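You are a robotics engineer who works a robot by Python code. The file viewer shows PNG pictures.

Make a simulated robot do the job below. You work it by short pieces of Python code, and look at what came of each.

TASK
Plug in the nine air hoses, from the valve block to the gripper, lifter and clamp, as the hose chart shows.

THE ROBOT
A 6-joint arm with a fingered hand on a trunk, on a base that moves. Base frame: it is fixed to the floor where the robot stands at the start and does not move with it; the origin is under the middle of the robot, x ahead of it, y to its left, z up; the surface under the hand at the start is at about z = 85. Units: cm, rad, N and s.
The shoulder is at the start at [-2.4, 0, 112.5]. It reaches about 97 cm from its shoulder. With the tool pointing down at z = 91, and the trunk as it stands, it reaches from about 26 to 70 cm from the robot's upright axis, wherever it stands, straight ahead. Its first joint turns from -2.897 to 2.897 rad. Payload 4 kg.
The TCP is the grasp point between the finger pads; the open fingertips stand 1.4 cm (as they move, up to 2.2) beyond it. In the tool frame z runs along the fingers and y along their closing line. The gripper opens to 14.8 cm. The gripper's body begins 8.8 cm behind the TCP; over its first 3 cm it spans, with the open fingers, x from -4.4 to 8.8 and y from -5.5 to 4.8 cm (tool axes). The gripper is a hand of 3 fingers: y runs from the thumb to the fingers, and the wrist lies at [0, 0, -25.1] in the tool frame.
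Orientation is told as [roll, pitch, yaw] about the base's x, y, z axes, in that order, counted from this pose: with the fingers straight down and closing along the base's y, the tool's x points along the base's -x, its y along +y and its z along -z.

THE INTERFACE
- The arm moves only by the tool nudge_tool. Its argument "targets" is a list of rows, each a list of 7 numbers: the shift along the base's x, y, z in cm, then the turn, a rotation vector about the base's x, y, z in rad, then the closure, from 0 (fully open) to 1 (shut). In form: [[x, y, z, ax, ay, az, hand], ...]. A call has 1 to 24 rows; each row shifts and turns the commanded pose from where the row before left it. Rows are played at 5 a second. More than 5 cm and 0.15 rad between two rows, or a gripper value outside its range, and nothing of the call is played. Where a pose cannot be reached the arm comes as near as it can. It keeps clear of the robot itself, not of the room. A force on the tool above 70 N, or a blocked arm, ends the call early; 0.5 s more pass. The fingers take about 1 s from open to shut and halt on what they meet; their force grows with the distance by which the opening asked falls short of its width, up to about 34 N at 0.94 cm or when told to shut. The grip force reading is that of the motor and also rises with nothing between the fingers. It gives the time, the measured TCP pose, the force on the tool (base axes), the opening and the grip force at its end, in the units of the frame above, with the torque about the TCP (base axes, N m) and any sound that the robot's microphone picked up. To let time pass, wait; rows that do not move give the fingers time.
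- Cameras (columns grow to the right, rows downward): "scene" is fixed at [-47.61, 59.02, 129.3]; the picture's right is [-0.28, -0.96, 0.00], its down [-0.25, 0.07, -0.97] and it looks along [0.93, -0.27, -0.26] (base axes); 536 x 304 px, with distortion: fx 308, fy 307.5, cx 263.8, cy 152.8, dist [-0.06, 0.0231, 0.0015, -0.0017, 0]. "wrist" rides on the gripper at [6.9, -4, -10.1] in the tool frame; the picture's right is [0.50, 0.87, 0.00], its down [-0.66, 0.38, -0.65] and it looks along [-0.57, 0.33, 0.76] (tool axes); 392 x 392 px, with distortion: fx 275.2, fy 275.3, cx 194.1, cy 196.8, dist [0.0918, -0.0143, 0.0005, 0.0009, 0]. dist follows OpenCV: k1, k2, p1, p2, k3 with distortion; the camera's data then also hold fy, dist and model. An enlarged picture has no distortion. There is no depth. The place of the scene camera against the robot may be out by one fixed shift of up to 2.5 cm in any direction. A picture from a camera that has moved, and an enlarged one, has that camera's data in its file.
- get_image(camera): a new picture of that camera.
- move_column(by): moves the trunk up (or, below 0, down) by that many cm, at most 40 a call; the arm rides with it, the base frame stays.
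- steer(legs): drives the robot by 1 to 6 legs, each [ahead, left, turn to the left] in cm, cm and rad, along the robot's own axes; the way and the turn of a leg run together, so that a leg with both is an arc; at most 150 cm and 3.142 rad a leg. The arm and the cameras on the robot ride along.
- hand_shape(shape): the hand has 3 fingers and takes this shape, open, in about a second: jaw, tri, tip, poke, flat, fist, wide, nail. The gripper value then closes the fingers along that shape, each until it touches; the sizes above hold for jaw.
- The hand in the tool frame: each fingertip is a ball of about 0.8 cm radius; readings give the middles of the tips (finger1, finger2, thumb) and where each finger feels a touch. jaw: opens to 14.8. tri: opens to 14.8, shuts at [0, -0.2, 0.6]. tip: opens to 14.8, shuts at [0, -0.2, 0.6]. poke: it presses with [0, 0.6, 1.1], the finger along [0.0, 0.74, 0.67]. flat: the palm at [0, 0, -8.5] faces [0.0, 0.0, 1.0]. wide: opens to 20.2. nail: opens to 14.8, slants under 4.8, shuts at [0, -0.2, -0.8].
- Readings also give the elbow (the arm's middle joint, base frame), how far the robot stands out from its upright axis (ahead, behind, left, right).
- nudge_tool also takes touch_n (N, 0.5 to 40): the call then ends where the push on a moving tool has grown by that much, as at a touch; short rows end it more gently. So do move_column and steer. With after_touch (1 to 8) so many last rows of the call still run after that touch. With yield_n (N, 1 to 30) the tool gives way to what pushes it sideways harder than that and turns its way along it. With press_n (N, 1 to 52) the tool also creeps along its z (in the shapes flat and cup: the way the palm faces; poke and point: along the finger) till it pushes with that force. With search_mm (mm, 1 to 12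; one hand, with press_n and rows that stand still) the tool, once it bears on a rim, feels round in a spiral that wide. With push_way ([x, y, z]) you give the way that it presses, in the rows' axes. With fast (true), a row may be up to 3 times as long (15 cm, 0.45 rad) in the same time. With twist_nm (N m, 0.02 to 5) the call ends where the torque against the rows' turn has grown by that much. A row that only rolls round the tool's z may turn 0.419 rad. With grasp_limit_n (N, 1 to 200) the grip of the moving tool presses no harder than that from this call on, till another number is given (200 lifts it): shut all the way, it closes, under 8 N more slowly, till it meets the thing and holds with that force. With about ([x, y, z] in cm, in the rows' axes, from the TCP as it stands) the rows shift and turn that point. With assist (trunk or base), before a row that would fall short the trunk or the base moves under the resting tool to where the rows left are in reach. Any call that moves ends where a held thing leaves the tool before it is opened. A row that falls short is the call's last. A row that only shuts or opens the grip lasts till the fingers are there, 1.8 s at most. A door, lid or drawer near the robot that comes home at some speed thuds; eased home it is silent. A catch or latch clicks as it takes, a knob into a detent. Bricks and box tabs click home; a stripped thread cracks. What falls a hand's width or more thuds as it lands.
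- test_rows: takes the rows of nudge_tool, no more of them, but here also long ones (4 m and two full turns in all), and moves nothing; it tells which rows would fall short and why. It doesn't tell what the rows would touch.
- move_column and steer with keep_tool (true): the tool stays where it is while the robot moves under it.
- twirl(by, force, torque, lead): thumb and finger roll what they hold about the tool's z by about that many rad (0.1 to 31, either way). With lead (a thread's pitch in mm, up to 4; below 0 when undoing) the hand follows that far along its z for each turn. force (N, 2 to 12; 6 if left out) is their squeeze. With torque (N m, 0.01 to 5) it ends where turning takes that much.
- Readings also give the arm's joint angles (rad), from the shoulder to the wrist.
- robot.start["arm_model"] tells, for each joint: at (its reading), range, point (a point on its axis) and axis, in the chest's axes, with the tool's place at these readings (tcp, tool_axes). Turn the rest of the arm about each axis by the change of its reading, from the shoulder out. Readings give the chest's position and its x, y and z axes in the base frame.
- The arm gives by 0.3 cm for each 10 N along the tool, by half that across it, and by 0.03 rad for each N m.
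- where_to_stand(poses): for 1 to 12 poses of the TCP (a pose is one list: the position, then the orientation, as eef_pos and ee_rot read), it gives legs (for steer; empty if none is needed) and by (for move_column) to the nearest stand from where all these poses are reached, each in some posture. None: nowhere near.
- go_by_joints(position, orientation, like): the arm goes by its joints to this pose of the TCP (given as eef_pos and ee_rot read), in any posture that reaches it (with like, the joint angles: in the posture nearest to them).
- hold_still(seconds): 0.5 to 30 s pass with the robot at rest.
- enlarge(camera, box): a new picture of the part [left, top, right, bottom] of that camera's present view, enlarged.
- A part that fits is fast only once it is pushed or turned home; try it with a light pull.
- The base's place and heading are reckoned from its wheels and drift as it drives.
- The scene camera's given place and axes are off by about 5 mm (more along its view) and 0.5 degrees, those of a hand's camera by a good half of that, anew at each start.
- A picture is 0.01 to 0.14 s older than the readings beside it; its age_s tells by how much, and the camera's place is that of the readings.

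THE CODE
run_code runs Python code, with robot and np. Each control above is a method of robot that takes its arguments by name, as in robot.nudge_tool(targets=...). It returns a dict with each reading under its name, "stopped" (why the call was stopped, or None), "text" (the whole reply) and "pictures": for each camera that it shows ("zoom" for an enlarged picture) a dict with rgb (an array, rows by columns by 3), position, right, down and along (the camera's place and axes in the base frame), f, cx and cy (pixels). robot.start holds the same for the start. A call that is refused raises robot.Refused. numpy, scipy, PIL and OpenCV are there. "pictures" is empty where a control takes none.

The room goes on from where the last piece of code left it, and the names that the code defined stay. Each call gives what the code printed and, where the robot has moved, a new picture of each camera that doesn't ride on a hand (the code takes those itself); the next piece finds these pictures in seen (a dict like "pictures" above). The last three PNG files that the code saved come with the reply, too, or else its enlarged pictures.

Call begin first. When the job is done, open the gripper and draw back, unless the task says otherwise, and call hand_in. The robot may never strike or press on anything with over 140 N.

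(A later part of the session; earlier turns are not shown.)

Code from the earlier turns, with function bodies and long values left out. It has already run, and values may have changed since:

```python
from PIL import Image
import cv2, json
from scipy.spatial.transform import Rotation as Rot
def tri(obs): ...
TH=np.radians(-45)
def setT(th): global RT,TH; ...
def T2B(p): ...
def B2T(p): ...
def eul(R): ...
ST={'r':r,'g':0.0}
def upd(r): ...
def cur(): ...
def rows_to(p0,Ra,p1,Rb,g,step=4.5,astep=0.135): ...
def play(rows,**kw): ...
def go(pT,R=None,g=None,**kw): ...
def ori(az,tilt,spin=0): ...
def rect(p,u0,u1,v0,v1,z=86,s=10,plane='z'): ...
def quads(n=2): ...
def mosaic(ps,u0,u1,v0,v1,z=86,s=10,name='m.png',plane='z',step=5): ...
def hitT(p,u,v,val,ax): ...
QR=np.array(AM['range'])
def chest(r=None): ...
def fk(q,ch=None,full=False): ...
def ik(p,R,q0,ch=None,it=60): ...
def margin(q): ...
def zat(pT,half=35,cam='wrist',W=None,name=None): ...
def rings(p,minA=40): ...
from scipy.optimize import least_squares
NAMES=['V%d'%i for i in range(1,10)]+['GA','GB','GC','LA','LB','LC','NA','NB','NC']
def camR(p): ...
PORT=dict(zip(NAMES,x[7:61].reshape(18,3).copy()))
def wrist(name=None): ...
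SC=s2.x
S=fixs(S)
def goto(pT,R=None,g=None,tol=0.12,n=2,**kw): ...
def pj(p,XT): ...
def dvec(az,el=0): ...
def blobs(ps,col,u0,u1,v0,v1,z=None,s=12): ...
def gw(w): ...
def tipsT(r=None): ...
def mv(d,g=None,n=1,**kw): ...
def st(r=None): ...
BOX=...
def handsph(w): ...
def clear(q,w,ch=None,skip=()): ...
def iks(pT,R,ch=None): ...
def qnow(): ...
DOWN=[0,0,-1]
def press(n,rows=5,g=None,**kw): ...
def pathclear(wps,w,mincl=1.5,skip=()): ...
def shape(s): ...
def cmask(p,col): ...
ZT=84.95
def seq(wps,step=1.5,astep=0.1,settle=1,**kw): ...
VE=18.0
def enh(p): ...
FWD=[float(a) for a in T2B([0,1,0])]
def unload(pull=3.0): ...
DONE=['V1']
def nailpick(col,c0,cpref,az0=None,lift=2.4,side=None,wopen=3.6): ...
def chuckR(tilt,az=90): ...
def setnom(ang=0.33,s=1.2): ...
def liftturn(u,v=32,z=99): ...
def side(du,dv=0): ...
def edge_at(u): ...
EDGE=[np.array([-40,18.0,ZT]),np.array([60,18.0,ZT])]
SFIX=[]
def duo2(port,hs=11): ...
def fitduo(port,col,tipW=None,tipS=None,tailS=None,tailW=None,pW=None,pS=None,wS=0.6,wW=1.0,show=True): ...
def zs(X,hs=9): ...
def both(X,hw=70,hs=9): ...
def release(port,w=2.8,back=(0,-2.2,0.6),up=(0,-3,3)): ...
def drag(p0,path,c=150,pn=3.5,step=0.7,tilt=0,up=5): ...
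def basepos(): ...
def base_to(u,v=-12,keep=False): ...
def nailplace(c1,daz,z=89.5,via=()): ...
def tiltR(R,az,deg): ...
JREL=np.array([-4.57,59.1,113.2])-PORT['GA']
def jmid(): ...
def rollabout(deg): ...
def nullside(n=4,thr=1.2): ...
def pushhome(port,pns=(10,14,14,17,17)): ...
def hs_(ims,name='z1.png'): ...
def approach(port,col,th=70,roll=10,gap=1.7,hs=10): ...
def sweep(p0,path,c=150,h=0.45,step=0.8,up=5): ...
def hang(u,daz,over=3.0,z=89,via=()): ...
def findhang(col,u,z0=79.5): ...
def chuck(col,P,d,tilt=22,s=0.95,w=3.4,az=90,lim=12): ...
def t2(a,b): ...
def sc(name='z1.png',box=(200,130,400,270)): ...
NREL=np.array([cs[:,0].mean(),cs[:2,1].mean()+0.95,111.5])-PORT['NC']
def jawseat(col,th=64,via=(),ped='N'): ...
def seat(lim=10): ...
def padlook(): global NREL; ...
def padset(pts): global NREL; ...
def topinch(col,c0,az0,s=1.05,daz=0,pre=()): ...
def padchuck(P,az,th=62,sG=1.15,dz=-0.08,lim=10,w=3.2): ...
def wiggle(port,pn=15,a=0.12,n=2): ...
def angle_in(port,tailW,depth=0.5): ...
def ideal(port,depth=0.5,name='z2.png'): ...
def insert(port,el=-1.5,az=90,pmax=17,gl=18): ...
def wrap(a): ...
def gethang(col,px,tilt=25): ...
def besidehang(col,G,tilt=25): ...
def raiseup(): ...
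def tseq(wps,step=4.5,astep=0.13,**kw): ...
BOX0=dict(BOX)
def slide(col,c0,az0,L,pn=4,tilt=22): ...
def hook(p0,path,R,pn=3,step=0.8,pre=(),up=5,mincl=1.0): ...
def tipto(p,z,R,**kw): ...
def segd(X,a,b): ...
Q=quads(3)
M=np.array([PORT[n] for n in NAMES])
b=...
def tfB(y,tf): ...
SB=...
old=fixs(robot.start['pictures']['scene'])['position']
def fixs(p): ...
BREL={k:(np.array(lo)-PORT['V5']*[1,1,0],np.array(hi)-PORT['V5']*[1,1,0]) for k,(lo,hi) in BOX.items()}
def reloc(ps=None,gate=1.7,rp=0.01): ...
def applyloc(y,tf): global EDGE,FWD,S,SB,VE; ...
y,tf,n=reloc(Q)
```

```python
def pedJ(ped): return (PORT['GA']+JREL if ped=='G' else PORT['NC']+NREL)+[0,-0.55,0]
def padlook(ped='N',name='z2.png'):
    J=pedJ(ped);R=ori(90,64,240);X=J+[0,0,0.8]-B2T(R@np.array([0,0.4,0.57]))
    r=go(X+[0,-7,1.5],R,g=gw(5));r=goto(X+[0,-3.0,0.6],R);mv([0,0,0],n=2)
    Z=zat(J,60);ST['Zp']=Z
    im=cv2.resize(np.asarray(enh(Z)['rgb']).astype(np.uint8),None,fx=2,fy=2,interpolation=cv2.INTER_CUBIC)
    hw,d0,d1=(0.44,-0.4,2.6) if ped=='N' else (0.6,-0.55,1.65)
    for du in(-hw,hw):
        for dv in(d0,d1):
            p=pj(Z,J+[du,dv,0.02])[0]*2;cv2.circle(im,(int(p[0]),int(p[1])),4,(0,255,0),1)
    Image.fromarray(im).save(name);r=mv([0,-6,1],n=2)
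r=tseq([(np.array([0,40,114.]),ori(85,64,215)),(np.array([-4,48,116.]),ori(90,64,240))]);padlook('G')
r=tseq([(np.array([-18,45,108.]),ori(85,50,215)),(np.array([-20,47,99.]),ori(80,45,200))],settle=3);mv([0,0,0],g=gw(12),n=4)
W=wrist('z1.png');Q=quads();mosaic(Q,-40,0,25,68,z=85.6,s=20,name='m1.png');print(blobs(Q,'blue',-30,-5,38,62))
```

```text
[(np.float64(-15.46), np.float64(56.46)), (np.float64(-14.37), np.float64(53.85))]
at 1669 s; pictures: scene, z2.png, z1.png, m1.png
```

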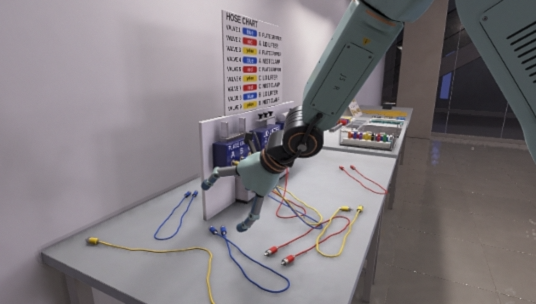

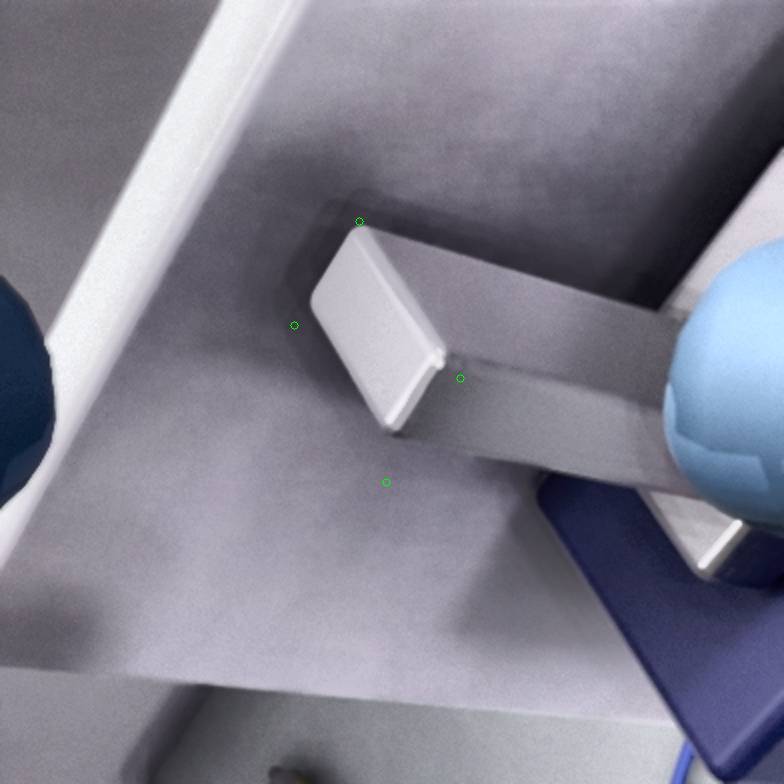

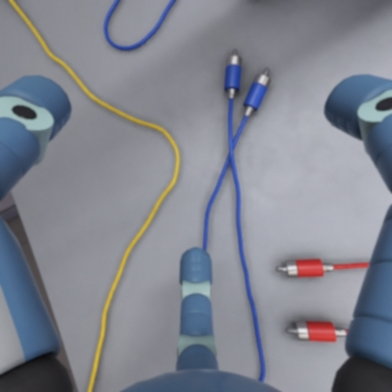

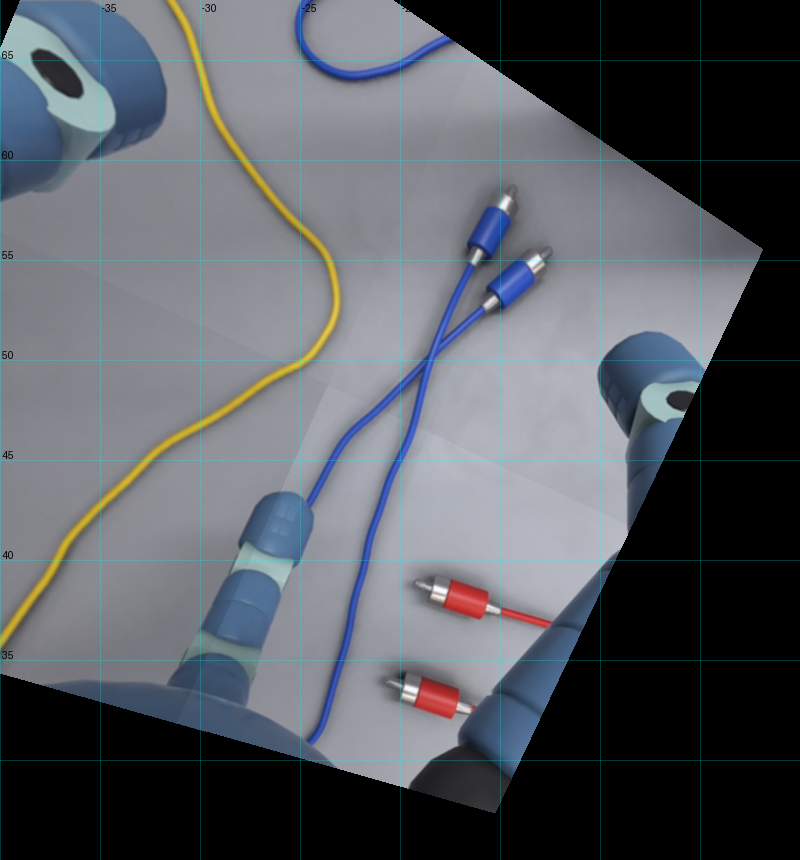

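```python
ZG=ST['Zp']
r=tseq([(np.array([-33,36,101.]),ori(95,20,185))],settle=2);W=wrist('z1.png');Q=quads();mosaic(Q,-50,-15,12,48,z=85.6,s=20,name='m1.png');print(blobs(Q,'yellow',-50,-25,12,45))
```

```text
[(np.float64(-43.12), np.float64(31.03))]
at 1671 s; pictures: scene, z1.png, m1.png
```

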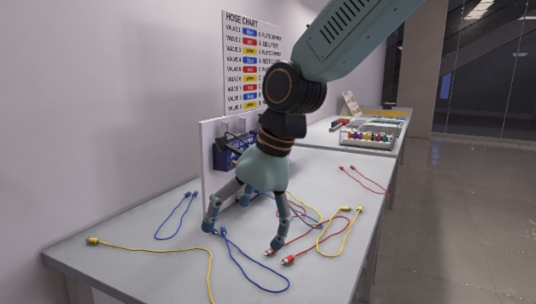

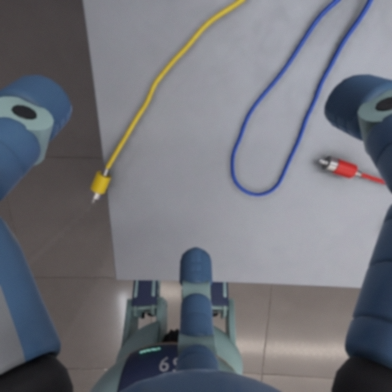

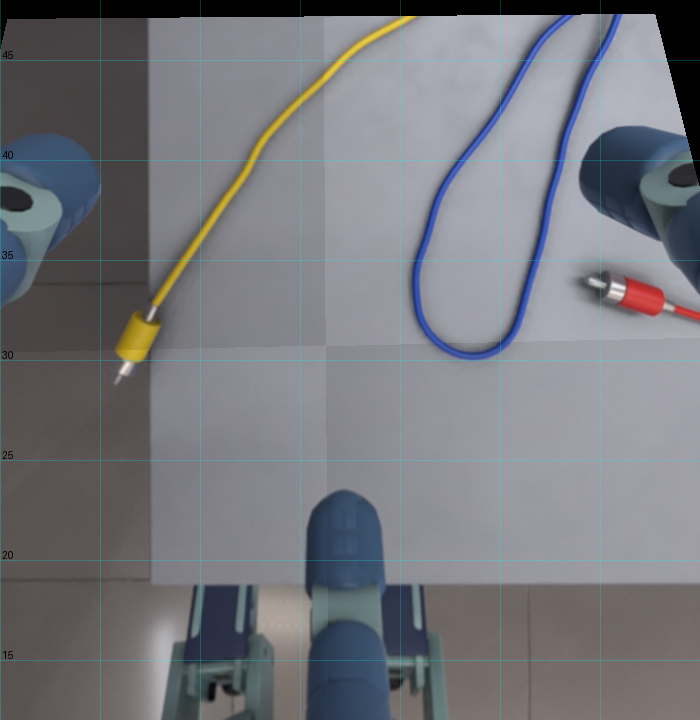

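```python
def hosenear(p,col,pt,z=85.15,rad=3):
    im,m=rect(p,pt[0]-rad,pt[0]+rad,pt[1]-rad,pt[1]+rad,z,20);k=cmask(dict(rgb=im),col)>0.5;ys,xs=np.nonzero(k&m)
    Q=np.c_[pt[0]-rad+(xs+.5)/20,pt[1]+rad-(ys+.5)/20];d=np.linalg.norm(Q-pt,axis=1);q=Q[d.argmin()];N=Q[np.linalg.norm(Q-q,axis=1)<1.2]
    c=N.mean(0);v=np.linalg.svd(N-c)[2][0];return c,np.degrees(np.arctan2(v[1],v[0]))%180
H,ha=hosenear(W,'yellow',np.array([-34.8,43.]));print(H,ha)
R=ori(ha+90,33,180);C,rad,nm=handsph(5);low=(C@R.T@RT)[5]
X=np.r_[H+dvec(ha+90)[:2]*0.25,86.15]-low
r=go(X+[0,0,1.5],R,g=gw(5),step=4.8,astep=0.145,settle=2)
W2=wrist();H2,ha2=hosenear(W2,'yellow',H,rad=2.5);e=np.r_[H2+dvec(ha+90)[:2]*0.25,0]-tipsT()[1]*[1,1,0];print(H2,ha2,e)
if np.linalg.norm(e)>1.5: e=np.r_[H+dvec(ha+90)[:2]*0.25,0]-tipsT()[1]*[1,1,0]
r=mv(e+[0,0,-0.9],n=2);r=mv([0,0,-1.2],n=4,touch_n=2.5);r=press(4,rows=3);print(tipsT()[1],r.get('touch'))
a=wrist()['rgb']
r=play([list(T2B(dvec(ha-5)*0.8))+[0,0,0,ST['g']]]*13,press_n=4,push_way=DOWN);st()
hs_([a,wrist()['rgb']],'z1.png')
```

```text
[-34.92  43.13] 43.020981308370665
[-33.85  44.11] 44.259886300755056 [1.26 1.08 0.  ]
STOPPED stopped in row 4: the force on the tool changed by as much as was asked; the commanded pose now lies on the row's line, as far along as the tool got
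[-34.96  43.22  86.14] None
T [-28.43  51.45  88.31] F [-1.64 -2.38  5.5 ] w 5.06 ff 0.1 tips [[2.91, 1.52, 0.56], [-2.92, 1.63, 0.6], [0.07, -3.24, 0.6]] touch None | None []
at 1679 s; pictures: scene, z1.png
```

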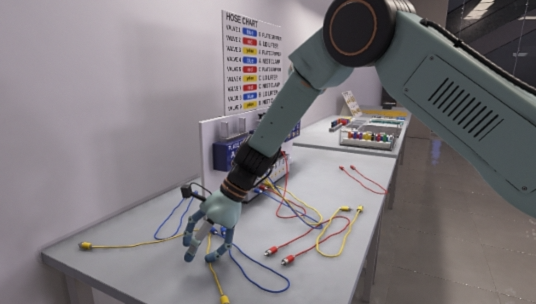

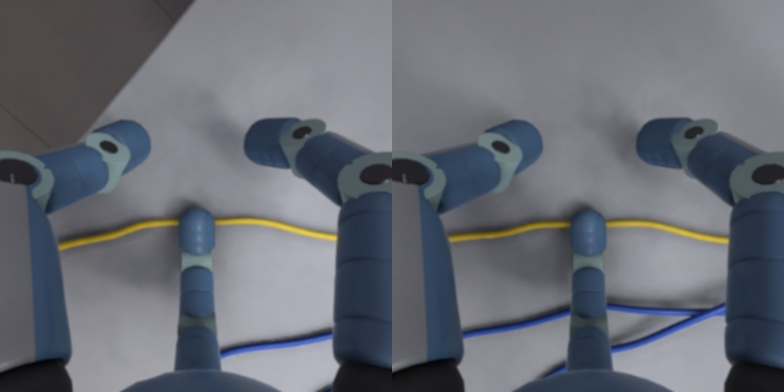

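```python
r=mv([0,0,5],n=2);r=go([-33,38,97],ori(150,0,180),g=gw(8),step=4.8,astep=0.145)
W=wrist('z2.png');bl=blobs([W],'yellow',-43,-25,28,48);print(bl)
P,az,c=nailpick('yellow',bl[0],150,az0=230);print(az,c,qnow())
sc('z3.png',(60,180,300,304))
```

```text
[(np.float64(-36.26), np.float64(38.5))]
plug yellow [-35.51  39.34  85.68] az -131.7 q 0.97
STOPPED stopped in row 7: the force on the tool changed by as much as was asked; the commanded pose now lies on the row's line, as far along as the tool got
touch z [85.88 85.77 85.85] [None, [-2.0, 0.74, -0.06], None]
T [-36.88  38.73  87.1 ] F [-0.15 -1.2   0.  ] w 1.3 ff 3.6 tips [[1.08, 0.45, -0.92], [-1.31, 0.7, -0.81], [-0.01, -1.39, -0.9]] touch [[0.54, 0.49, -0.79], [-1.1, 0.47, -0.73], [-0.35, -1.08, -0.9]] | None []
-131.69570987260624 138.30429012739376 [0.04 0.52 0.   1.84 0.01 0.64 1.24]
at 1697 s; pictures: scene, z2.png, z1.png, z3.png
```

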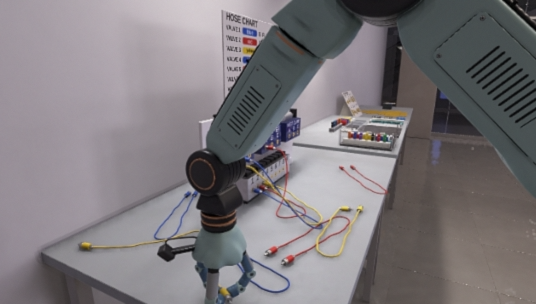

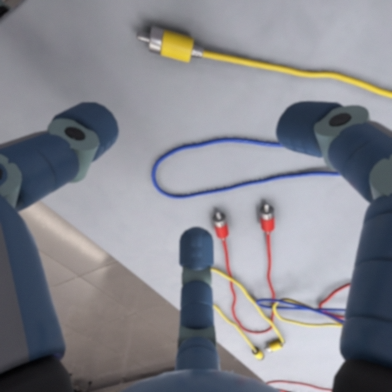

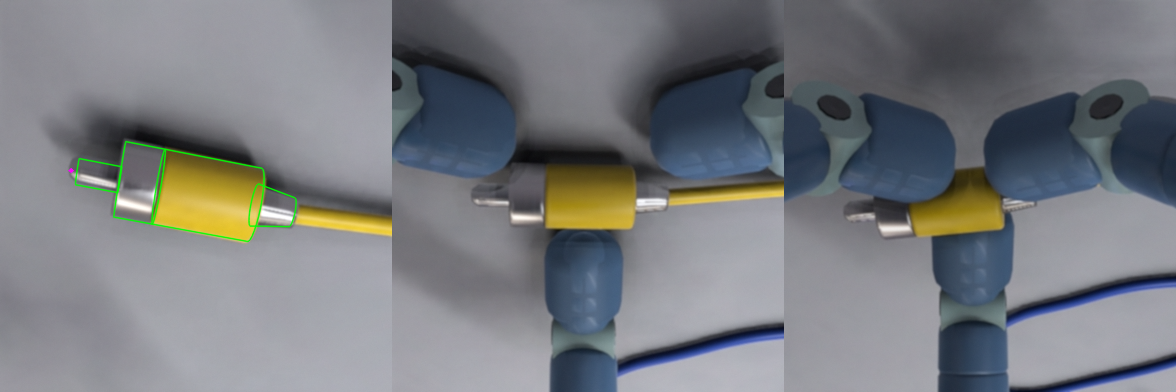

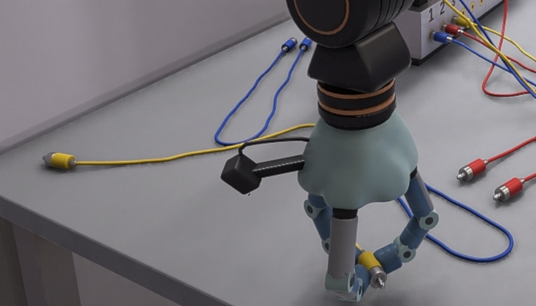

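```python
wps=[(np.array([-37,42,93.]),ori(c,0,180)),(np.array([-35,54,99.]),ori(c-12,0,180))];pathclear(wps,2);r=seq(wps,step=2,astep=0.1);ST['held']['c']=c-12
r=nailplace((-31,60.5),-15,z=93,via=[(-33,58)]);sc('z3.png',(60,160,300,304))
```

```text
STOPPED stopped in row 5: the force on the tool changed by as much as was asked; the commanded pose now lies on the row's line, as far along as the tool got
at 1709 s; pictures: scene, z3.png
```

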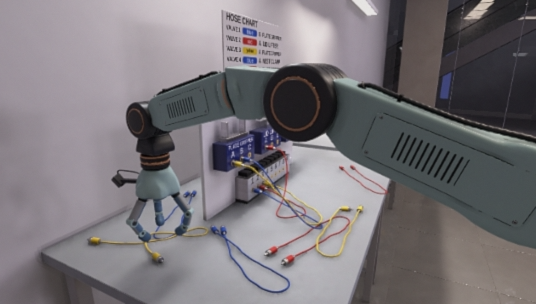

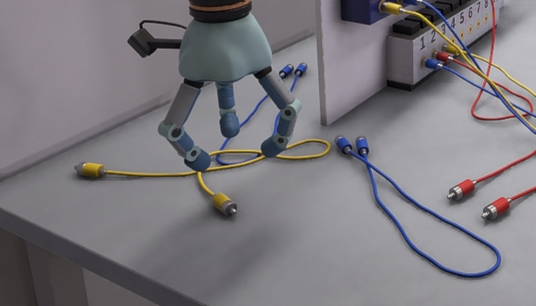

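```python
r=tseq([(np.array([-27,56,112.]),ori(95,42,178))],settle=2);mv([0,0,0],g=0,n=4);W=wrist('z1.png');Q=quads();mosaic(Q,-47,5,40,88,z=85.5,s=18,name='m1.png');print(blobs(Q,'yellow',-45,-20,50,85),blobs(Q,'blue',-25,-5,45,62))
```

```text
[(np.float64(-34.04), np.float64(79.56)), (np.float64(-31.58), np.float64(60.58))] [(np.float64(-15.05), np.float64(56.15)), (np.float64(-14.28), np.float64(53.82))]
at 1713 s; pictures: scene, z1.png, m1.png
```

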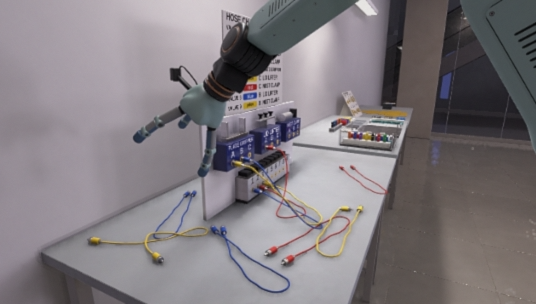

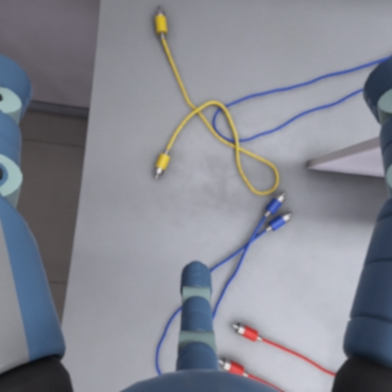

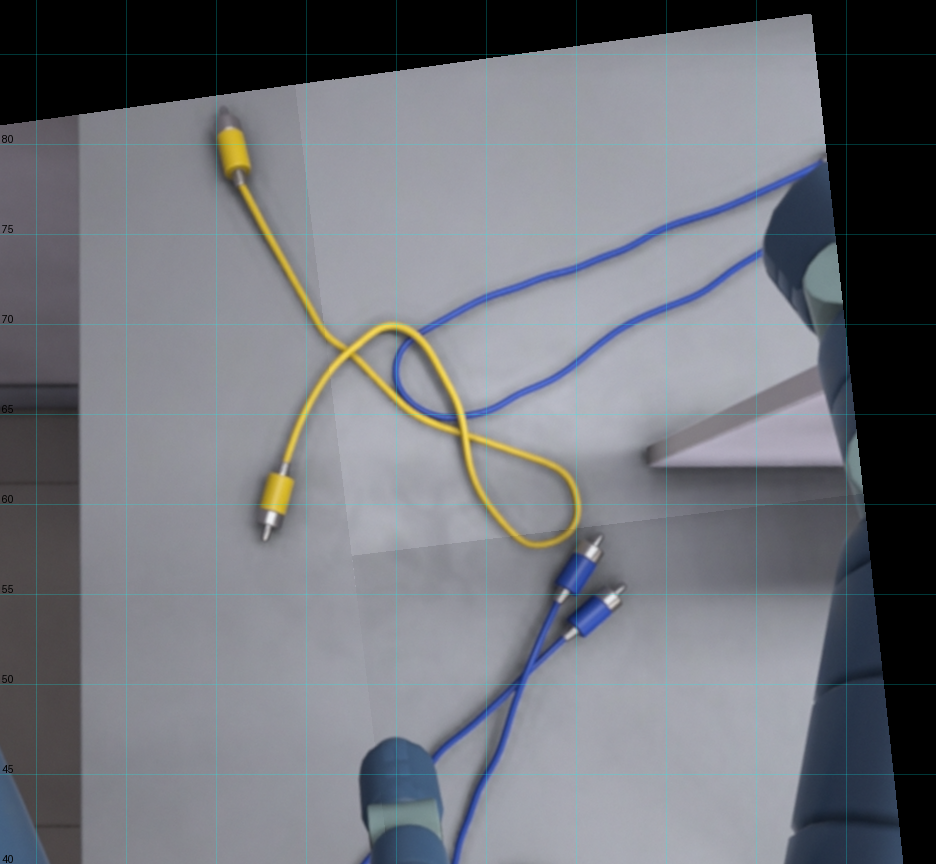

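```python
for sp in (60,180,300): print(sp,iks(np.array([-17,60,87]),ori(75,22,sp))[:1],iks(np.array([-34,26,87]),ori(75,22,sp))[:1])
hook((-17.6,60.0),[(-21,58),(-27,52),(-32,42),(-34,25)],ori(75,22,180),pre=[(np.array([-22,54,101.]),ori(75,22,180))],mincl=0.8)
r=tseq([(np.array([-27,44,110.]),ori(90,38,178))],settle=2);mv([0,0,0],g=0,n=4);W=wrist('z1.png');Q=quads();mosaic(Q,-47,0,16,72,z=85.5,s=16,name='m1.png');print(blobs(Q,'yellow',-45,-15,30,75),blobs(Q,'blue',-25,-5,45,62))
```

```text
60 [array([ 0.32,  0.88,  0.  ,  1.17,  0.09,  0.57, -0.08])] []
180 [array([0.32, 0.88, 0.  , 1.17, 0.09, 0.57, 2.02])] []
300 [array([ 0.32,  0.88,  0.  ,  1.17,  0.09,  0.57, -2.17])] []
Traceback (most recent call last):
  File "code216", line 2, in <module>
    hook((-17.6,60.0),[(-21,58),(-27,52),(-32,42),(-34,25)],ori(75,22,180),pre=[(np.array([-22,54,101.]),ori(75,22,180))],mincl=0.8)
    ~~~~^^^^^^^^^^^^^^^^^^^^^^^^^^^^^^^^^^^^^^^^^^^^^^^^^^^^^^^^^^^^^^^^^^^^^^^^^^^^^^^^^^^^^^^^^^^^^^^^^^^^^^^^^^^^^^^^^^^^^^^^^^^^
  File "code193", line 6, in hook
    wps=list(pre)+[(X+[0,0,7],R),(X+[0,0,1.3],R)];print(pathclear(wps+[(X+[b[0]-p0[0],b[1]-p0[1],0],R) for b in path],0.5,mincl=mincl))
                                                        ~~~~~~~~~^^^^^^^^^^^^^^^^^^^^^^^^^^^^^^^^^^^^^^^^^^^^^^^^^^^^^^^^^^^^^^^^^^^^^
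  File "code45", line 11, in pathclear
    if worst[0]<mincl or mm<0.03 or me>0.01: raise Exception('path: %s margin %.2f err %.3f q %s'%(worst,mm,me,q))
                                             ^^^^^^^^^^^^^^^^^^^^^^^^^^^^^^^^^^^^^^^^^^^^^^^^^^^^^^^^^^^^^^^^^^^^^
Exception: path: (1.94, 'panel', 'pip') margin -2.13 err 0.000 q [ 0.07  0.27  0.    2.58 -2.82  0.24  5.14]
at 1720 s; pictures: scene
```

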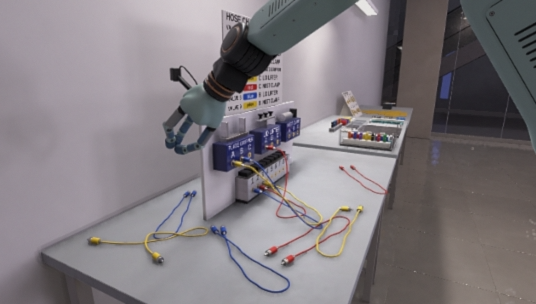

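```python
base_to(-37.5,-11,keep=True)
hook((-17.7,59.9),[(-21,58),(-27,52),(-32,42),(-34,26)],ori(90,9,195),pre=[(np.array([-22,54,101.]),ori(90,12,195))],mincl=0.8)
r=tseq([(np.array([-27,44,110.]),ori(90,38,178))],settle=2);mv([0,0,0],g=0,n=4);W=wrist('z1.png');Q=quads();mosaic(Q,-47,0,16,72,z=85.5,s=16,name='m1.png');print(blobs(Q,'yellow',-45,-15,30,75),blobs(Q,'blue',-25,-5,45,62))
```

```text
base [-37.26 -10.87] 0.882 None
Traceback (most recent call last):
  File "code217", line 2, in <module>
    hook((-17.7,59.9),[(-21,58),(-27,52),(-32,42),(-34,26)],ori(90,9,195),pre=[(np.array([-22,54,101.]),ori(90,12,195))],mincl=0.8)
    ~~~~^^^^^^^^^^^^^^^^^^^^^^^^^^^^^^^^^^^^^^^^^^^^^^^^^^^^^^^^^^^^^^^^^^^^^^^^^^^^^^^^^^^^^^^^^^^^^^^^^^^^^^^^^^^^^^^^^^^^^^^^^^^
  File "code193", line 6, in hook
    wps=list(pre)+[(X+[0,0,7],R),(X+[0,0,1.3],R)];print(pathclear(wps+[(X+[b[0]-p0[0],b[1]-p0[1],0],R) for b in path],0.5,mincl=mincl))
                                                        ~~~~~~~~~^^^^^^^^^^^^^^^^^^^^^^^^^^^^^^^^^^^^^^^^^^^^^^^^^^^^^^^^^^^^^^^^^^^^^
  File "code45", line 11, in pathclear
    if worst[0]<mincl or mm<0.03 or me>0.01: raise Exception('path: %s margin %.2f err %.3f q %s'%(worst,mm,me,q))
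                                             ^^^^^^^^^^^^^^^^^^^^^^^^^^^^^^^^^^^^^^^^^^^^^^^^^^^^^^^^^^^^^^^^^^^^^
Exception: path: (1.8, 'panel', 'pip') margin -1.93 err 0.012 q [ 0.12  2.3   0.   -1.9   0.05  2.44  2.31]
at 1722 s; pictures: scene
```

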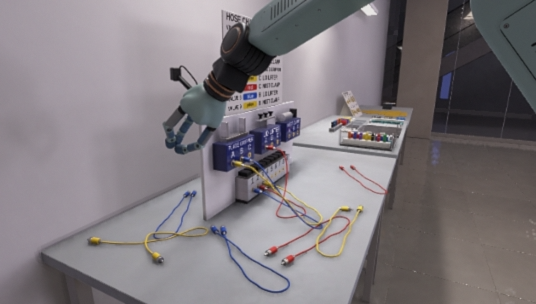

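```python
def hook(p0,path,R,R1=None,pn=3,step=0.8,pre=(),up=5,mincl=1.0):
    shape('tri');mv([0,0,0],g=gw(0.3),n=6,grasp_limit_n=5);R1=R if R1 is None else R1
    ft=np.array(ST['r']['fingertips'])@R.T@RT;low=ft[ft[:,2]<ft[:,2].min()+0.2].mean(0)
    X=np.array([p0[0],p0[1],ZT+0.8])-low;pts=np.array([p0]+list(path),float);L=np.r_[0,np.cumsum(np.linalg.norm(np.diff(pts,axis=0),axis=1))]
    rv=Rot.from_matrix(R1@R.T).as_rotvec()
    wps=list(pre)+[(X+[0,0,7],R),(X+[0,0,1.3],R)];print(pathclear(wps+[(X+[b[0]-p0[0],b[1]-p0[1],0],Rot.from_rotvec(rv*l/L[-1]).as_matrix()@R) for b,l in zip(pts[1:],L[1:])],0.5,mincl=mincl))
    tseq(wps,settle=2);goto(X+[0,0,1.1],R,tol=0.2)
    r=mv([0,0,-1.5],n=7,touch_n=2.5);press(pn,rows=4);print('tips',tipsT())
    rows=[]
    for a,b in zip(pts,pts[1:]):
        l=np.linalg.norm(b-a);n=int(np.ceil(l/step));rows+=[list(T2B([*((b-a)/n),0]))+list(rv*l/L[-1]/n)+[ST['g']]]*n
    r=play(rows,press_n=pn,push_way=DOWN);st()
    if up: mv([0,0,up],n=3)
hook((-17.7,59.9),[(-21,58),(-27,52),(-32,42),(-34,26)],ori(80,24,180),R1=ori(100,7,180),pre=[(np.array([-22,54,101.]),ori(80,24,180))],mincl=0.8)
r=tseq([(np.array([-27,44,110.]),ori(90,38,178))],settle=2);mv([0,0,0],g=0,n=4);W=wrist('z1.png');Q=quads();mosaic(Q,-47,0,16,72,z=85.5,s=16,name='m1.png');print(blobs(Q,'yellow',-45,-15,30,75),blobs(Q,'blue',-25,-5,45,62))
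```

```text
(2.07, 'panel', 'pip')
STOPPED stopped in row 7: the force on the tool changed by as much as was asked; the commanded pose now lies on the row's line, as far along as the tool got
tips [[-16.67  60.96  86.23]
 [-17.66  59.94  85.76]
 [-18.18  61.29  86.18]]
T [-34.04  26.25  86.64] F [-1.01  1.91  3.  ] w 0.18 ff 0.0 tips [[0.78, 0.47, 0.61], [-0.88, 0.46, 0.63], [0.04, -0.89, 0.67]] touch [None, [-0.71, 0.43, 1.57], None] | None []
[] [(np.float64(-14.98), np.float64(56.26)), (np.float64(-13.87), np.float64(54.81))]
at 1747 s; pictures: scene, z1.png, m1.png
```

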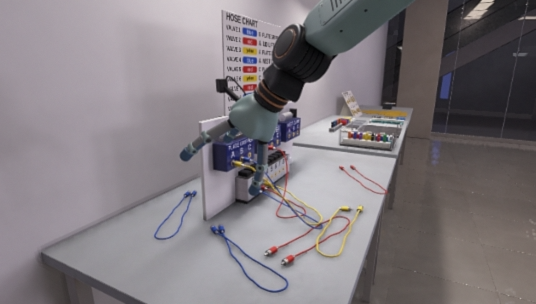

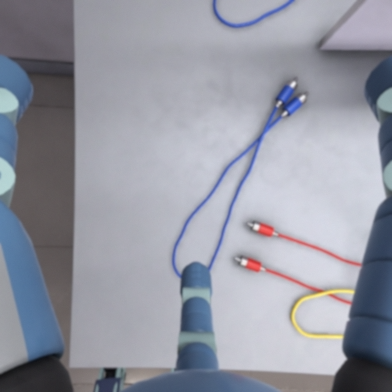

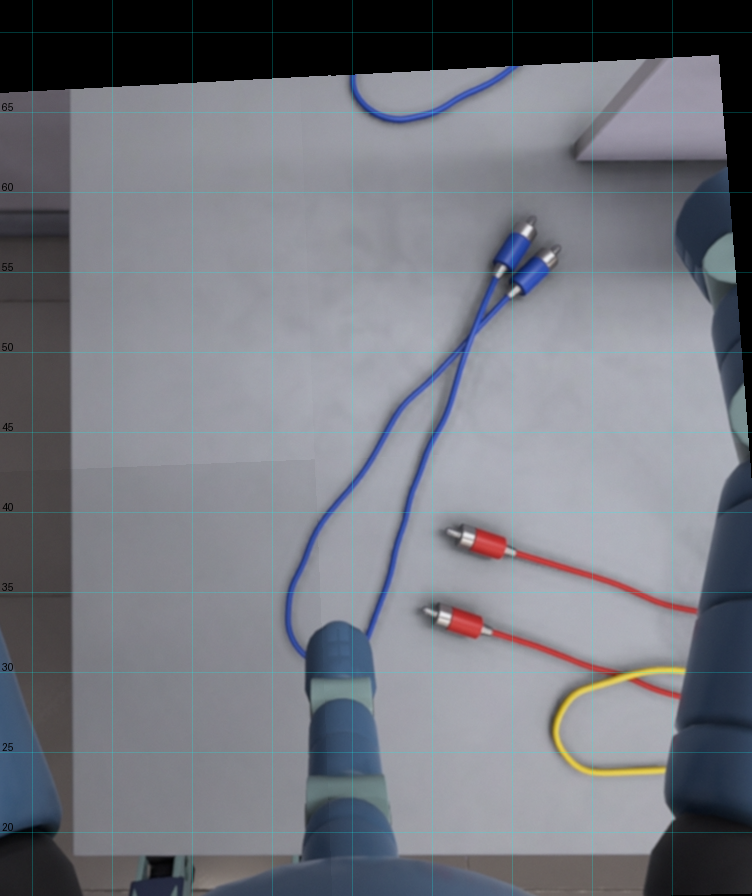

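```python
r=tseq([(np.array([-52,40,110.]),ori(100,30,178))],settle=3);W=wrist('z1.png');print(ST['r']['text'])
Q=quads();mosaic(Q,-110,-20,0,90,z=0.5,s=9,name='m1.png',step=10)
```

```text
t: 1751.3
eef_pos: [-12.36, 63.93, 109.6]
ee_rot: [-0.263, 0.456, -2.676]
force: [0.4, 0.6, 0.4]
mean force: [-0.27, 0.17, 0.02]
moment: [0.01, 0.02, -0.02]
gripper_width: 14.7
finger_force: 0.1
shape: tri
fingertips: [[7.08, 4.05, 0.62], [-7.1, 4.13, 0.53], [-0.02, -8.21, 0.64]]
joint angles: [-0.283, 0.07, 0.0, 1.92, -0.23, 0.499, 2.367]
elbow: [-30.84, 24.43, 146.38]
joints allow a turn about the tool's z of: [0.524, -5.411]
trunk travel left (down, up): [-25.8, 5.8]
robot x, y, heading: [-35.08, 16.55, 0.882]
stands out: [57.3, 28.8, 34.2, 26.0]
chest position: [-38.76, 12.05, 111.14]
chest axes: [[0.6295, 0.7628, -0.1478], [-0.7713, 0.6365, -0.0001], [0.094, 0.1141, 0.989]]
at 1752 s; pictures: scene, z1.png, m1.png
```

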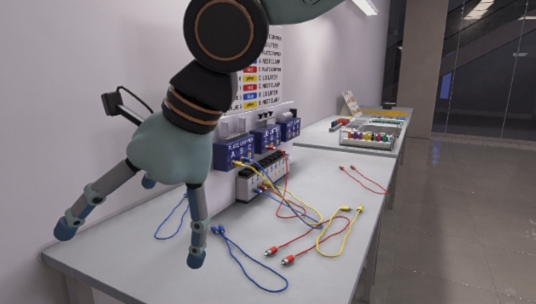

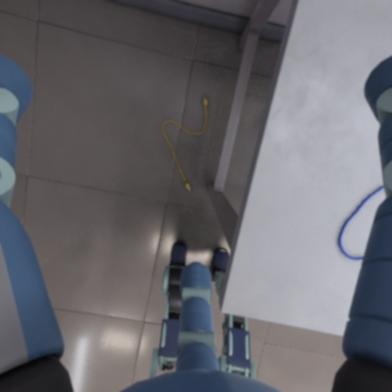

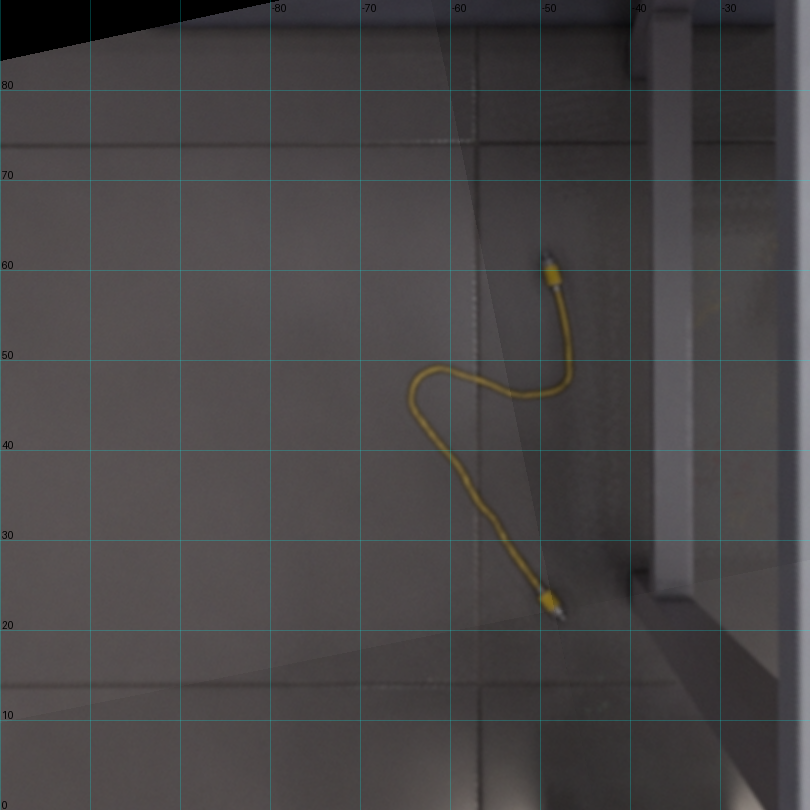

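```python
print(QR)
base_to(-64,-18);print(B2T(cur()[0]))
r=tseq([(np.array([-64,28,100.]),ori(120,0,180))]);
Pf=T2B([-49,23,0.5]);print(robot.where_to_stand(poses=[[float(a) for a in Pf]+[float(a) for a in eul(ori(150,0,180))]])['text'])
r=upd(robot.move_column(by=-25.5));print(r['text']);print(B2T(chest()[0]))
```

```text
[[-2.86  2.86]
 [-1.47  2.06]
 [ 0.    0.  ]
 [ 0.03  2.57]
 [-2.86  2.86]
 [-2.01  2.01]
 [-3.    3.  ]]
base [-63.04 -17.68] 0.88 None
[-77.25  32.56 109.52]
legs: None
by: None
t: 1759.7
eef_pos: [-29.54, 63.38, 74.62]
ee_rot: [-0.005, -0.001, -2.29]
force: [0.6, -0.1, 0.5]
moment: [-0.01, -0.02, 0.0]
gripper_width: 14.7
finger_force: 0.0
shape: tri
fingertips: [[7.08, 4.05, 0.62], [-7.1, 4.13, 0.53], [-0.02, -8.21, 0.64]]
joint angles: [0.012, 0.15, 0.0, 1.857, 0.009, 0.888, 1.58]
elbow: [-48.62, 40.95, 118.71]
trunk travel left (down, up): [-0.3, 31.3]
robot x, y, heading: [-59.0, 28.47, 0.88]
stands out: [55.5, 30.8, 34.2, 26.0]
chest position: [-61.84, 25.0, 86.11]
chest axes: [[0.6195, 0.7465, -0.243], [-0.7695, 0.6386, 0.0], [0.1552, 0.187, 0.97]]
[-62.91 -22.16  86.11]
at 1760 s; pictures: scene
```

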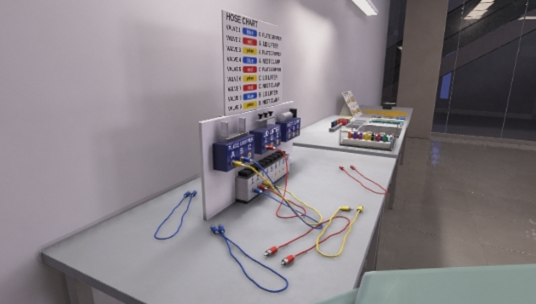

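```python
print(robot.start['arm_model'])
b=basepos();p_,R_,pts,ax=fk(qnow(),None,True);print([B2T(x) for x in pts])
for dist in (22,26,30,34,38,42):
    for z in (12,6,3,1.5,0):
        q,e=ik(T2B([b[0],b[1]+dist,z]),ori(150,0,180),[0,1.7,0,0.9,0,0.3,0.5],it=100);print(dist,z,q,'m %.2f e %.4f'%(margin(q),e))
```

```text
{'at': [-0.89099, -0.13771, 0.0, 1.90066, -0.10716, 1.29643, -0.65485], 'range': [[-2.86234, 2.86234], [-1.46608, 2.05949], [0.0, 0.0], [0.03491, 2.56563], [-2.86234, 2.86234], [-2.00713, 2.00713], [-3.00197, 3.00197]], 'point': [[3.0, 0.0, -16.75], [3.0, 0.0, 0.0], [2.03, -1.2, 11.13], [2.14, -1.07, 37.61], [9.42, 7.94, 39.23], [23.92, 25.88, 34.74], [24.84, 25.88, 27.8]], 'axis': [[0.0, 0.0, -1.0], [-0.7777, 0.6286, 0.0], [0.0, 0.0, 0.0], [-0.7777, 0.6286, 0.0], [0.617, 0.7634, -0.1909], [-0.7861, 0.6091, -0.1049], [0.1323, 0.0, -0.9912]], 'slides': [False, False, False, False, False, False, False], 'tcp': [27.23, 25.88, 9.89], 'tool_axes': [[-0.9912, 0.0001, -0.1323], [0.0001, 1.0, 0.0], [0.1323, 0.0, -0.9912]]}
[array([-62.88, -23.32,  69.13]), array([-63.  , -19.25,  85.38]), array([-63.43,  -1.32, 118.47]), array([-63.62,   9.66, 114.45]), array([-63.92,  27.91,  99.64]), array([-63.95,  27.91,  92.64])]
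22 12 [ 0.02  1.64  0.    1.68 -0.01 -0.43  1.07] m 0.42 e 0.0000
22 6 [ 0.02  1.8   0.    1.44 -0.01 -0.34  1.07] m 0.26 e 0.0000
22 3 [ 0.02  1.88  0.    1.3  -0.01 -0.29  1.07] m 0.17 e 0.0000
22 1.5 [ 0.02  1.93  0.    1.22 -0.02 -0.26  1.08] m 0.13 e 0.0000
22 0 [ 0.02  1.98  0.    1.14 -0.02 -0.22  1.08] m 0.08 e 0.0000
26 12 [ 0.02  1.61  0.    1.6  -0.02 -0.32  1.07] m 0.45 e 0.0000
26 6 [ 0.02  1.78  0.    1.35 -0.02 -0.24  1.08] m 0.28 e 0.0000
26 3 [ 0.02  1.87  0.    1.21 -0.03 -0.18  1.08] m 0.19 e 0.0000
26 1.5 [ 0.02  1.92  0.    1.13 -0.03 -0.15  1.09] m 0.14 e 0.0000
26 0 [ 0.02  1.97  0.    1.04 -0.04 -0.11  1.1 ] m 0.09 e 0.0000
30 12 [ 0.02  1.6   0.    1.51 -0.02 -0.21  1.08] m 0.46 e 0.0001
30 6 [ 0.02  1.77  0.    1.25 -0.04 -0.13  1.1 ] m 0.29 e 0.0000
30 3 [ 0.02  1.87  0.    1.1  -0.07 -0.07  1.13] m 0.19 e 0.0000
30 1.5 [ 0.02  1.92  0.    1.01 -0.15 -0.03  1.21] m 0.14 e 0.0000
30 0 [0.02 1.98 0.   0.91 0.4  0.01 0.65] m 0.08 e 0.0001
34 12 [ 0.02  1.59  0.    1.4  -0.05 -0.1   1.11] m 0.47 e 0.0000
34 6 [ 0.02  1.78  0.    1.13 -0.55 -0.01  1.61] m 0.28 e 0.0001
34 3 [0.02 1.88 0.   0.96 0.09 0.06 0.97] m 0.18 e 0.0000
34 1.5 [0.02 1.94 0.   0.85 0.05 0.1  1.01] m 0.12 e 0.0000
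34 0 [0.02 2.02 0.   0.73 0.03 0.16 1.03] m 0.04 e 0.0000
38 12 [0.02 1.6  0.   1.27 0.23 0.02 0.82] m 0.46 e 0.0000
38 6 [0.02 1.8  0.   0.97 0.04 0.12 1.01] m 0.26 e 0.0001
38 3 [0.02 1.92 0.   0.76 0.03 0.21 1.03] m 0.13 e 0.0000
38 1.5 [0.02 2.01 0.   0.62 0.02 0.27 1.04] m 0.05 e 0.0000
38 0 [0.02 2.13 0.   0.38 0.01 0.38 1.04] m -0.07 e 0.0000
42 12 [0.02 1.63 0.   1.12 0.04 0.15 1.02] m 0.43 e 0.0000
42 6 [0.02 1.85 0.   0.77 0.02 0.28 1.04] m 0.21 e 0.0000
42 3 [0.02 2.04 0.   0.42 0.01 0.43 1.04] m 0.02 e 0.0000
42 1.5 [0.02 2.07 0.   0.4  0.01 0.43 1.05] m -0.01 e 0.0302
42 0 [0.02 2.1  0.   0.35 0.01 0.44 1.05] m -0.04 e 0.0746
at 1760 s; pictures: none, as the robot has not moved
```

```python
def trows(wps,step=14,astep=0.4):
    p0,Ra=cur();rows=[]
    for pT,Rb in wps:
        rows+=rows_to(p0,Ra,T2B(np.array(pT,float)),Rb,ST['g'],step,astep);p0,Ra=T2B(np.array(pT,float)),Rb
    return robot.test_rows(targets=[[float(x) for x in w] for w in rows[:24]])['text'].split('\n')[0],len(rows)
mv([0,0,0],g=gw(4),n=5);shape('nail');mv([0,0,0],g=gw(4),n=5)
for ang in (90,60,30,0,-30):
  for dist in (31,34,36):
    c=b+dvec(ang)[:2]*dist;f=b+dvec(ang)[:2]*46;R=ori(ang+30,0,180)
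    print(ang,dist,trows([([*f,60],R),([*f,14],R),([*c,6],R),([*c,3],R),([*c,1.5],R),([*c,0],R)]))
```

```text
90 31 ("would fall short: row 8, 9, 10, 11 (row 8: the arm would meet the robot's body; short by 0.8 cm and 0.0 rad; no clear posture reaches the last pose from here; with assist the robot looks for a place from which the rows are in reach)", 11)
90 34 ('every row is in reach', 11)
90 36 ('every row is in reach', 10)
60 31 ("would fall short: row 9, 10, 11, 12 (row 9: the arm would meet the robot's body; short by 0.8 cm and 0.0 rad; no clear posture reaches the last pose from here; with assist the robot looks for a place from which the rows are in reach)", 12)
60 34 ('every row is in reach', 12)
60 36 ('every row is in reach', 11)
30 31 ("would fall short: row 10, 11, 12, 13 (row 10: the arm would meet the robot's body; short by 0.8 cm and 0.0 rad; no clear posture reaches the last pose from here; with assist the robot looks for a place from which the rows are in reach)", 13)
30 34 ('would fall short: row 13 (row 13: joint 2 at its end (1 is at the shoulder); short by 0.6 cm and 0.0 rad; no clear posture reaches the last pose from here; with assist the robot looks for a place from which the rows are in reach)', 13)
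30 36 ('would fall short: row 12 (row 12: joint 2 at its end (1 is at the shoulder); short by 1.0 cm and 0.0 rad; no clear posture reaches the last pose from here; with assist the robot looks for a place from which the rows are in reach)', 12)
0 31 ("would fall short: row 11, 12, 13, 14 (row 11: the arm would meet the robot's body; short by 0.9 cm and 0.0 rad; no clear posture reaches the last pose from here; with assist the robot looks for a place from which the rows are in reach)", 14)
0 34 ('would fall short: row 13, 14 (row 13: joint 2 at its end (1 is at the shoulder); short by 1.6 cm and 0.0 rad; no clear posture reaches the last pose from here; with assist the robot looks for a place from which the rows are in reach)', 14)
0 36 ('would fall short: row 11, 12, 13 (row 11: joint 2 at its end (1 is at the shoulder); short by 0.3 cm and 0.0 rad; no clear posture reaches the last pose from here; with assist the robot looks for a place from which the rows are in reach)', 13)
-30 31 ('would fall short: row 3, 4, 5, 6, 7, 8, 9, 10, 11, 12, 13, 14, 15 (row 3: joint 3 at its end (1 is at the shoulder); short by 11.3 cm and 0.279 rad; no clear posture reaches the last pose from here; with assist the robot looks for a place from which the rows are in reach)', 15)
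-30 34 ('would fall short: row 3, 4, 5, 6, 7, 8, 9, 10, 11, 12, 13, 14, 15 (row 3: joint 3 at its end (1 is at the shoulder); short by 11.3 cm and 0.279 rad; no clear posture reaches the last pose from here; with assist the robot looks for a place from which the rows are in reach)', 15)
-30 36 ('would fall short: row 3, 4, 5, 6, 7, 8, 9, 10, 11, 12, 13, 14 (row 3: joint 3 at its end (1 is at the shoulder); short by 11.3 cm and 0.279 rad; no clear posture reaches the last pose from here; with assist the robot looks for a place from which the rows are in reach)', 14)
at 1767 s; pictures: scene
```

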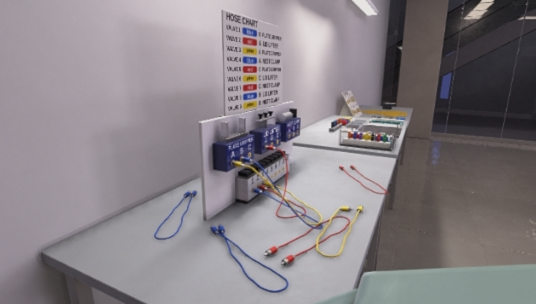

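```python
mv([0,0,0],g=gw(12),n=4)
r=tseq([(np.array([-64,28,45.]),ori(140,0,180))],settle=3);Wa=wrist()
r=tseq([(np.array([-60,26,20.]),ori(150,0,180))],settle=3);Wb=wrist();print(qnow())
Image.fromarray(np.hstack([cv2.resize(np.asarray(enh(z)['rgb']).astype(np.uint8),None,fx=2,fy=2,interpolation=cv2.INTER_CUBIC) for z in (Wa,Wb)])).save('z1.png')
```

```text
[0.07 1.39 0.   1.37 0.11 0.13 0.9 ]
at 1772 s; pictures: scene, z1.png
```

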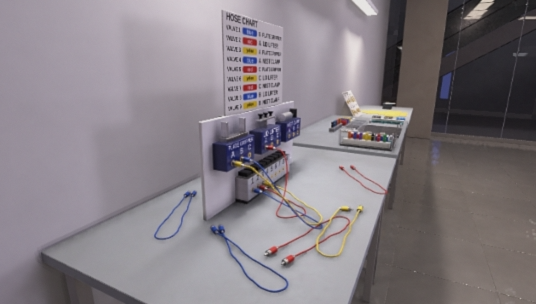

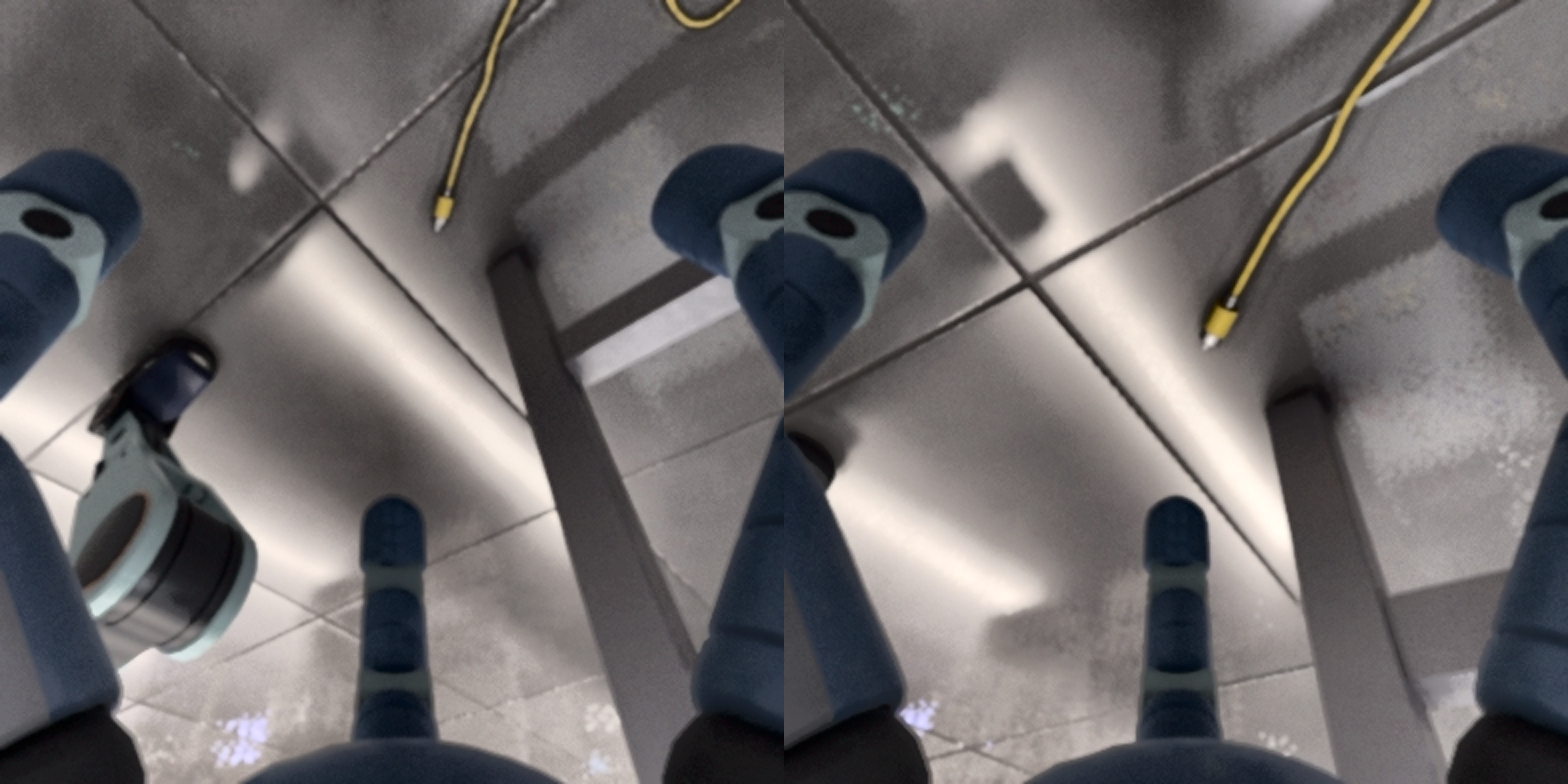

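```python
def t3(a,b):
    X,e=tri([(Wa,a[0]/2-.25,a[1]/2-.25),(Wb,(b[0]-784)/2-.25,b[1]/2-.25)]);return B2T(X),np.round(e,1).tolist()
for nm,a,b in [('plug',(444,209),(1221,323)),('leg1',(490,264),(1268,410)),('leg2',(519,250),(1313,390)),('tile',(324,205),(1029,281))]: print(nm,t3(a,b))
BOX['leg']=([-39.8,20.5,0],[-35,26,81]);BOX['top']=([-42.7,17.7,74],[0,88,85]);BOX['bar']=([-39.8,22,14],[-35,85,26])
cp,cR=chest();Pf=np.array([-49,23,0.])
for ang in (90,75,62):
    bb=Pf[:2]-dvec(ang)[:2]*34.6;ch=(cp+T2B([*(bb-b),0]),cR)
    for c in (120,180,240):
        q,e=ik(T2B(Pf),ori(c,0,180),[0,1.9,0,0.8,0,0.2,0.5],ch,it=100);print(ang,bb,c,q,'%.2f %.3f'%(margin(q),e),clear(q,4,ch),B2T(fk(q,ch,True)[2][2]))
```

```text
plug (array([-48.57,  22.87,   0.85]), [[-0.4, 0.3], [0.6, -0.2]])
leg1 (array([-41.14,  23.07,   2.08]), [[-1.5, 0.9], [2.4, -0.7]])
leg2 (array([-39.05,  26.  ,  -0.48]), [[-0.9, 0.7], [1.5, -0.7]])
tile (array([-56.54,  13.63,  -0.03]), [[-0.7, -0.2], [1.1, 0.6]])
90 [-49.  -11.6] 120 [ 1.11  1.55  0.    0.4   0.05  1.   -0.43] 0.37 35.716 (99, '', '') [-1107.94  -295.23    78.54]
90 [-49.  -11.6] 180 [ 1.11  1.54  0.    0.4   0.05  0.99 -0.55] 0.37 35.700 (99, '', '') [-1107.92  -295.26    78.59]
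90 [-49.  -11.6] 240 [ 1.11  1.54  0.    0.4   0.06  0.98 -0.66] 0.37 35.708 (99, '', '') [-1107.9   -295.27    78.62]
75 [-57.96 -10.42] 120 [ 1.11  1.54  0.    0.4   0.05  0.99 -0.44] 0.37 35.989 (99, '', '') [-1116.84  -294.15    78.58]
75 [-57.96 -10.42] 180 [ 1.11  1.54  0.    0.4   0.05  0.99 -0.55] 0.37 35.973 (99, '', '') [-1116.82  -294.17    78.62]
75 [-57.96 -10.42] 240 [ 1.11  1.54  0.    0.41  0.06  0.98 -0.67] 0.37 35.981 (99, '', '') [-1116.8   -294.19    78.66]
62 [-65.24  -7.55] 120 [ 1.11  1.54  0.    0.4   0.05  0.99 -0.44] 0.37 36.193 (99, '', '') [-1124.06  -291.41    78.61]
62 [-65.24  -7.55] 180 [ 1.11  1.54  0.    0.41  0.05  0.99 -0.56] 0.37 36.177 (99, '', '') [-1124.04  -291.43    78.66]
62 [-65.24  -7.55] 240 [ 1.12  1.54  0.    0.41  0.06  0.98 -0.67] 0.37 36.185 (99, '', '') [-1124.02  -291.45    78.69]
at 1772 s; pictures: none, as the robot has not moved
```

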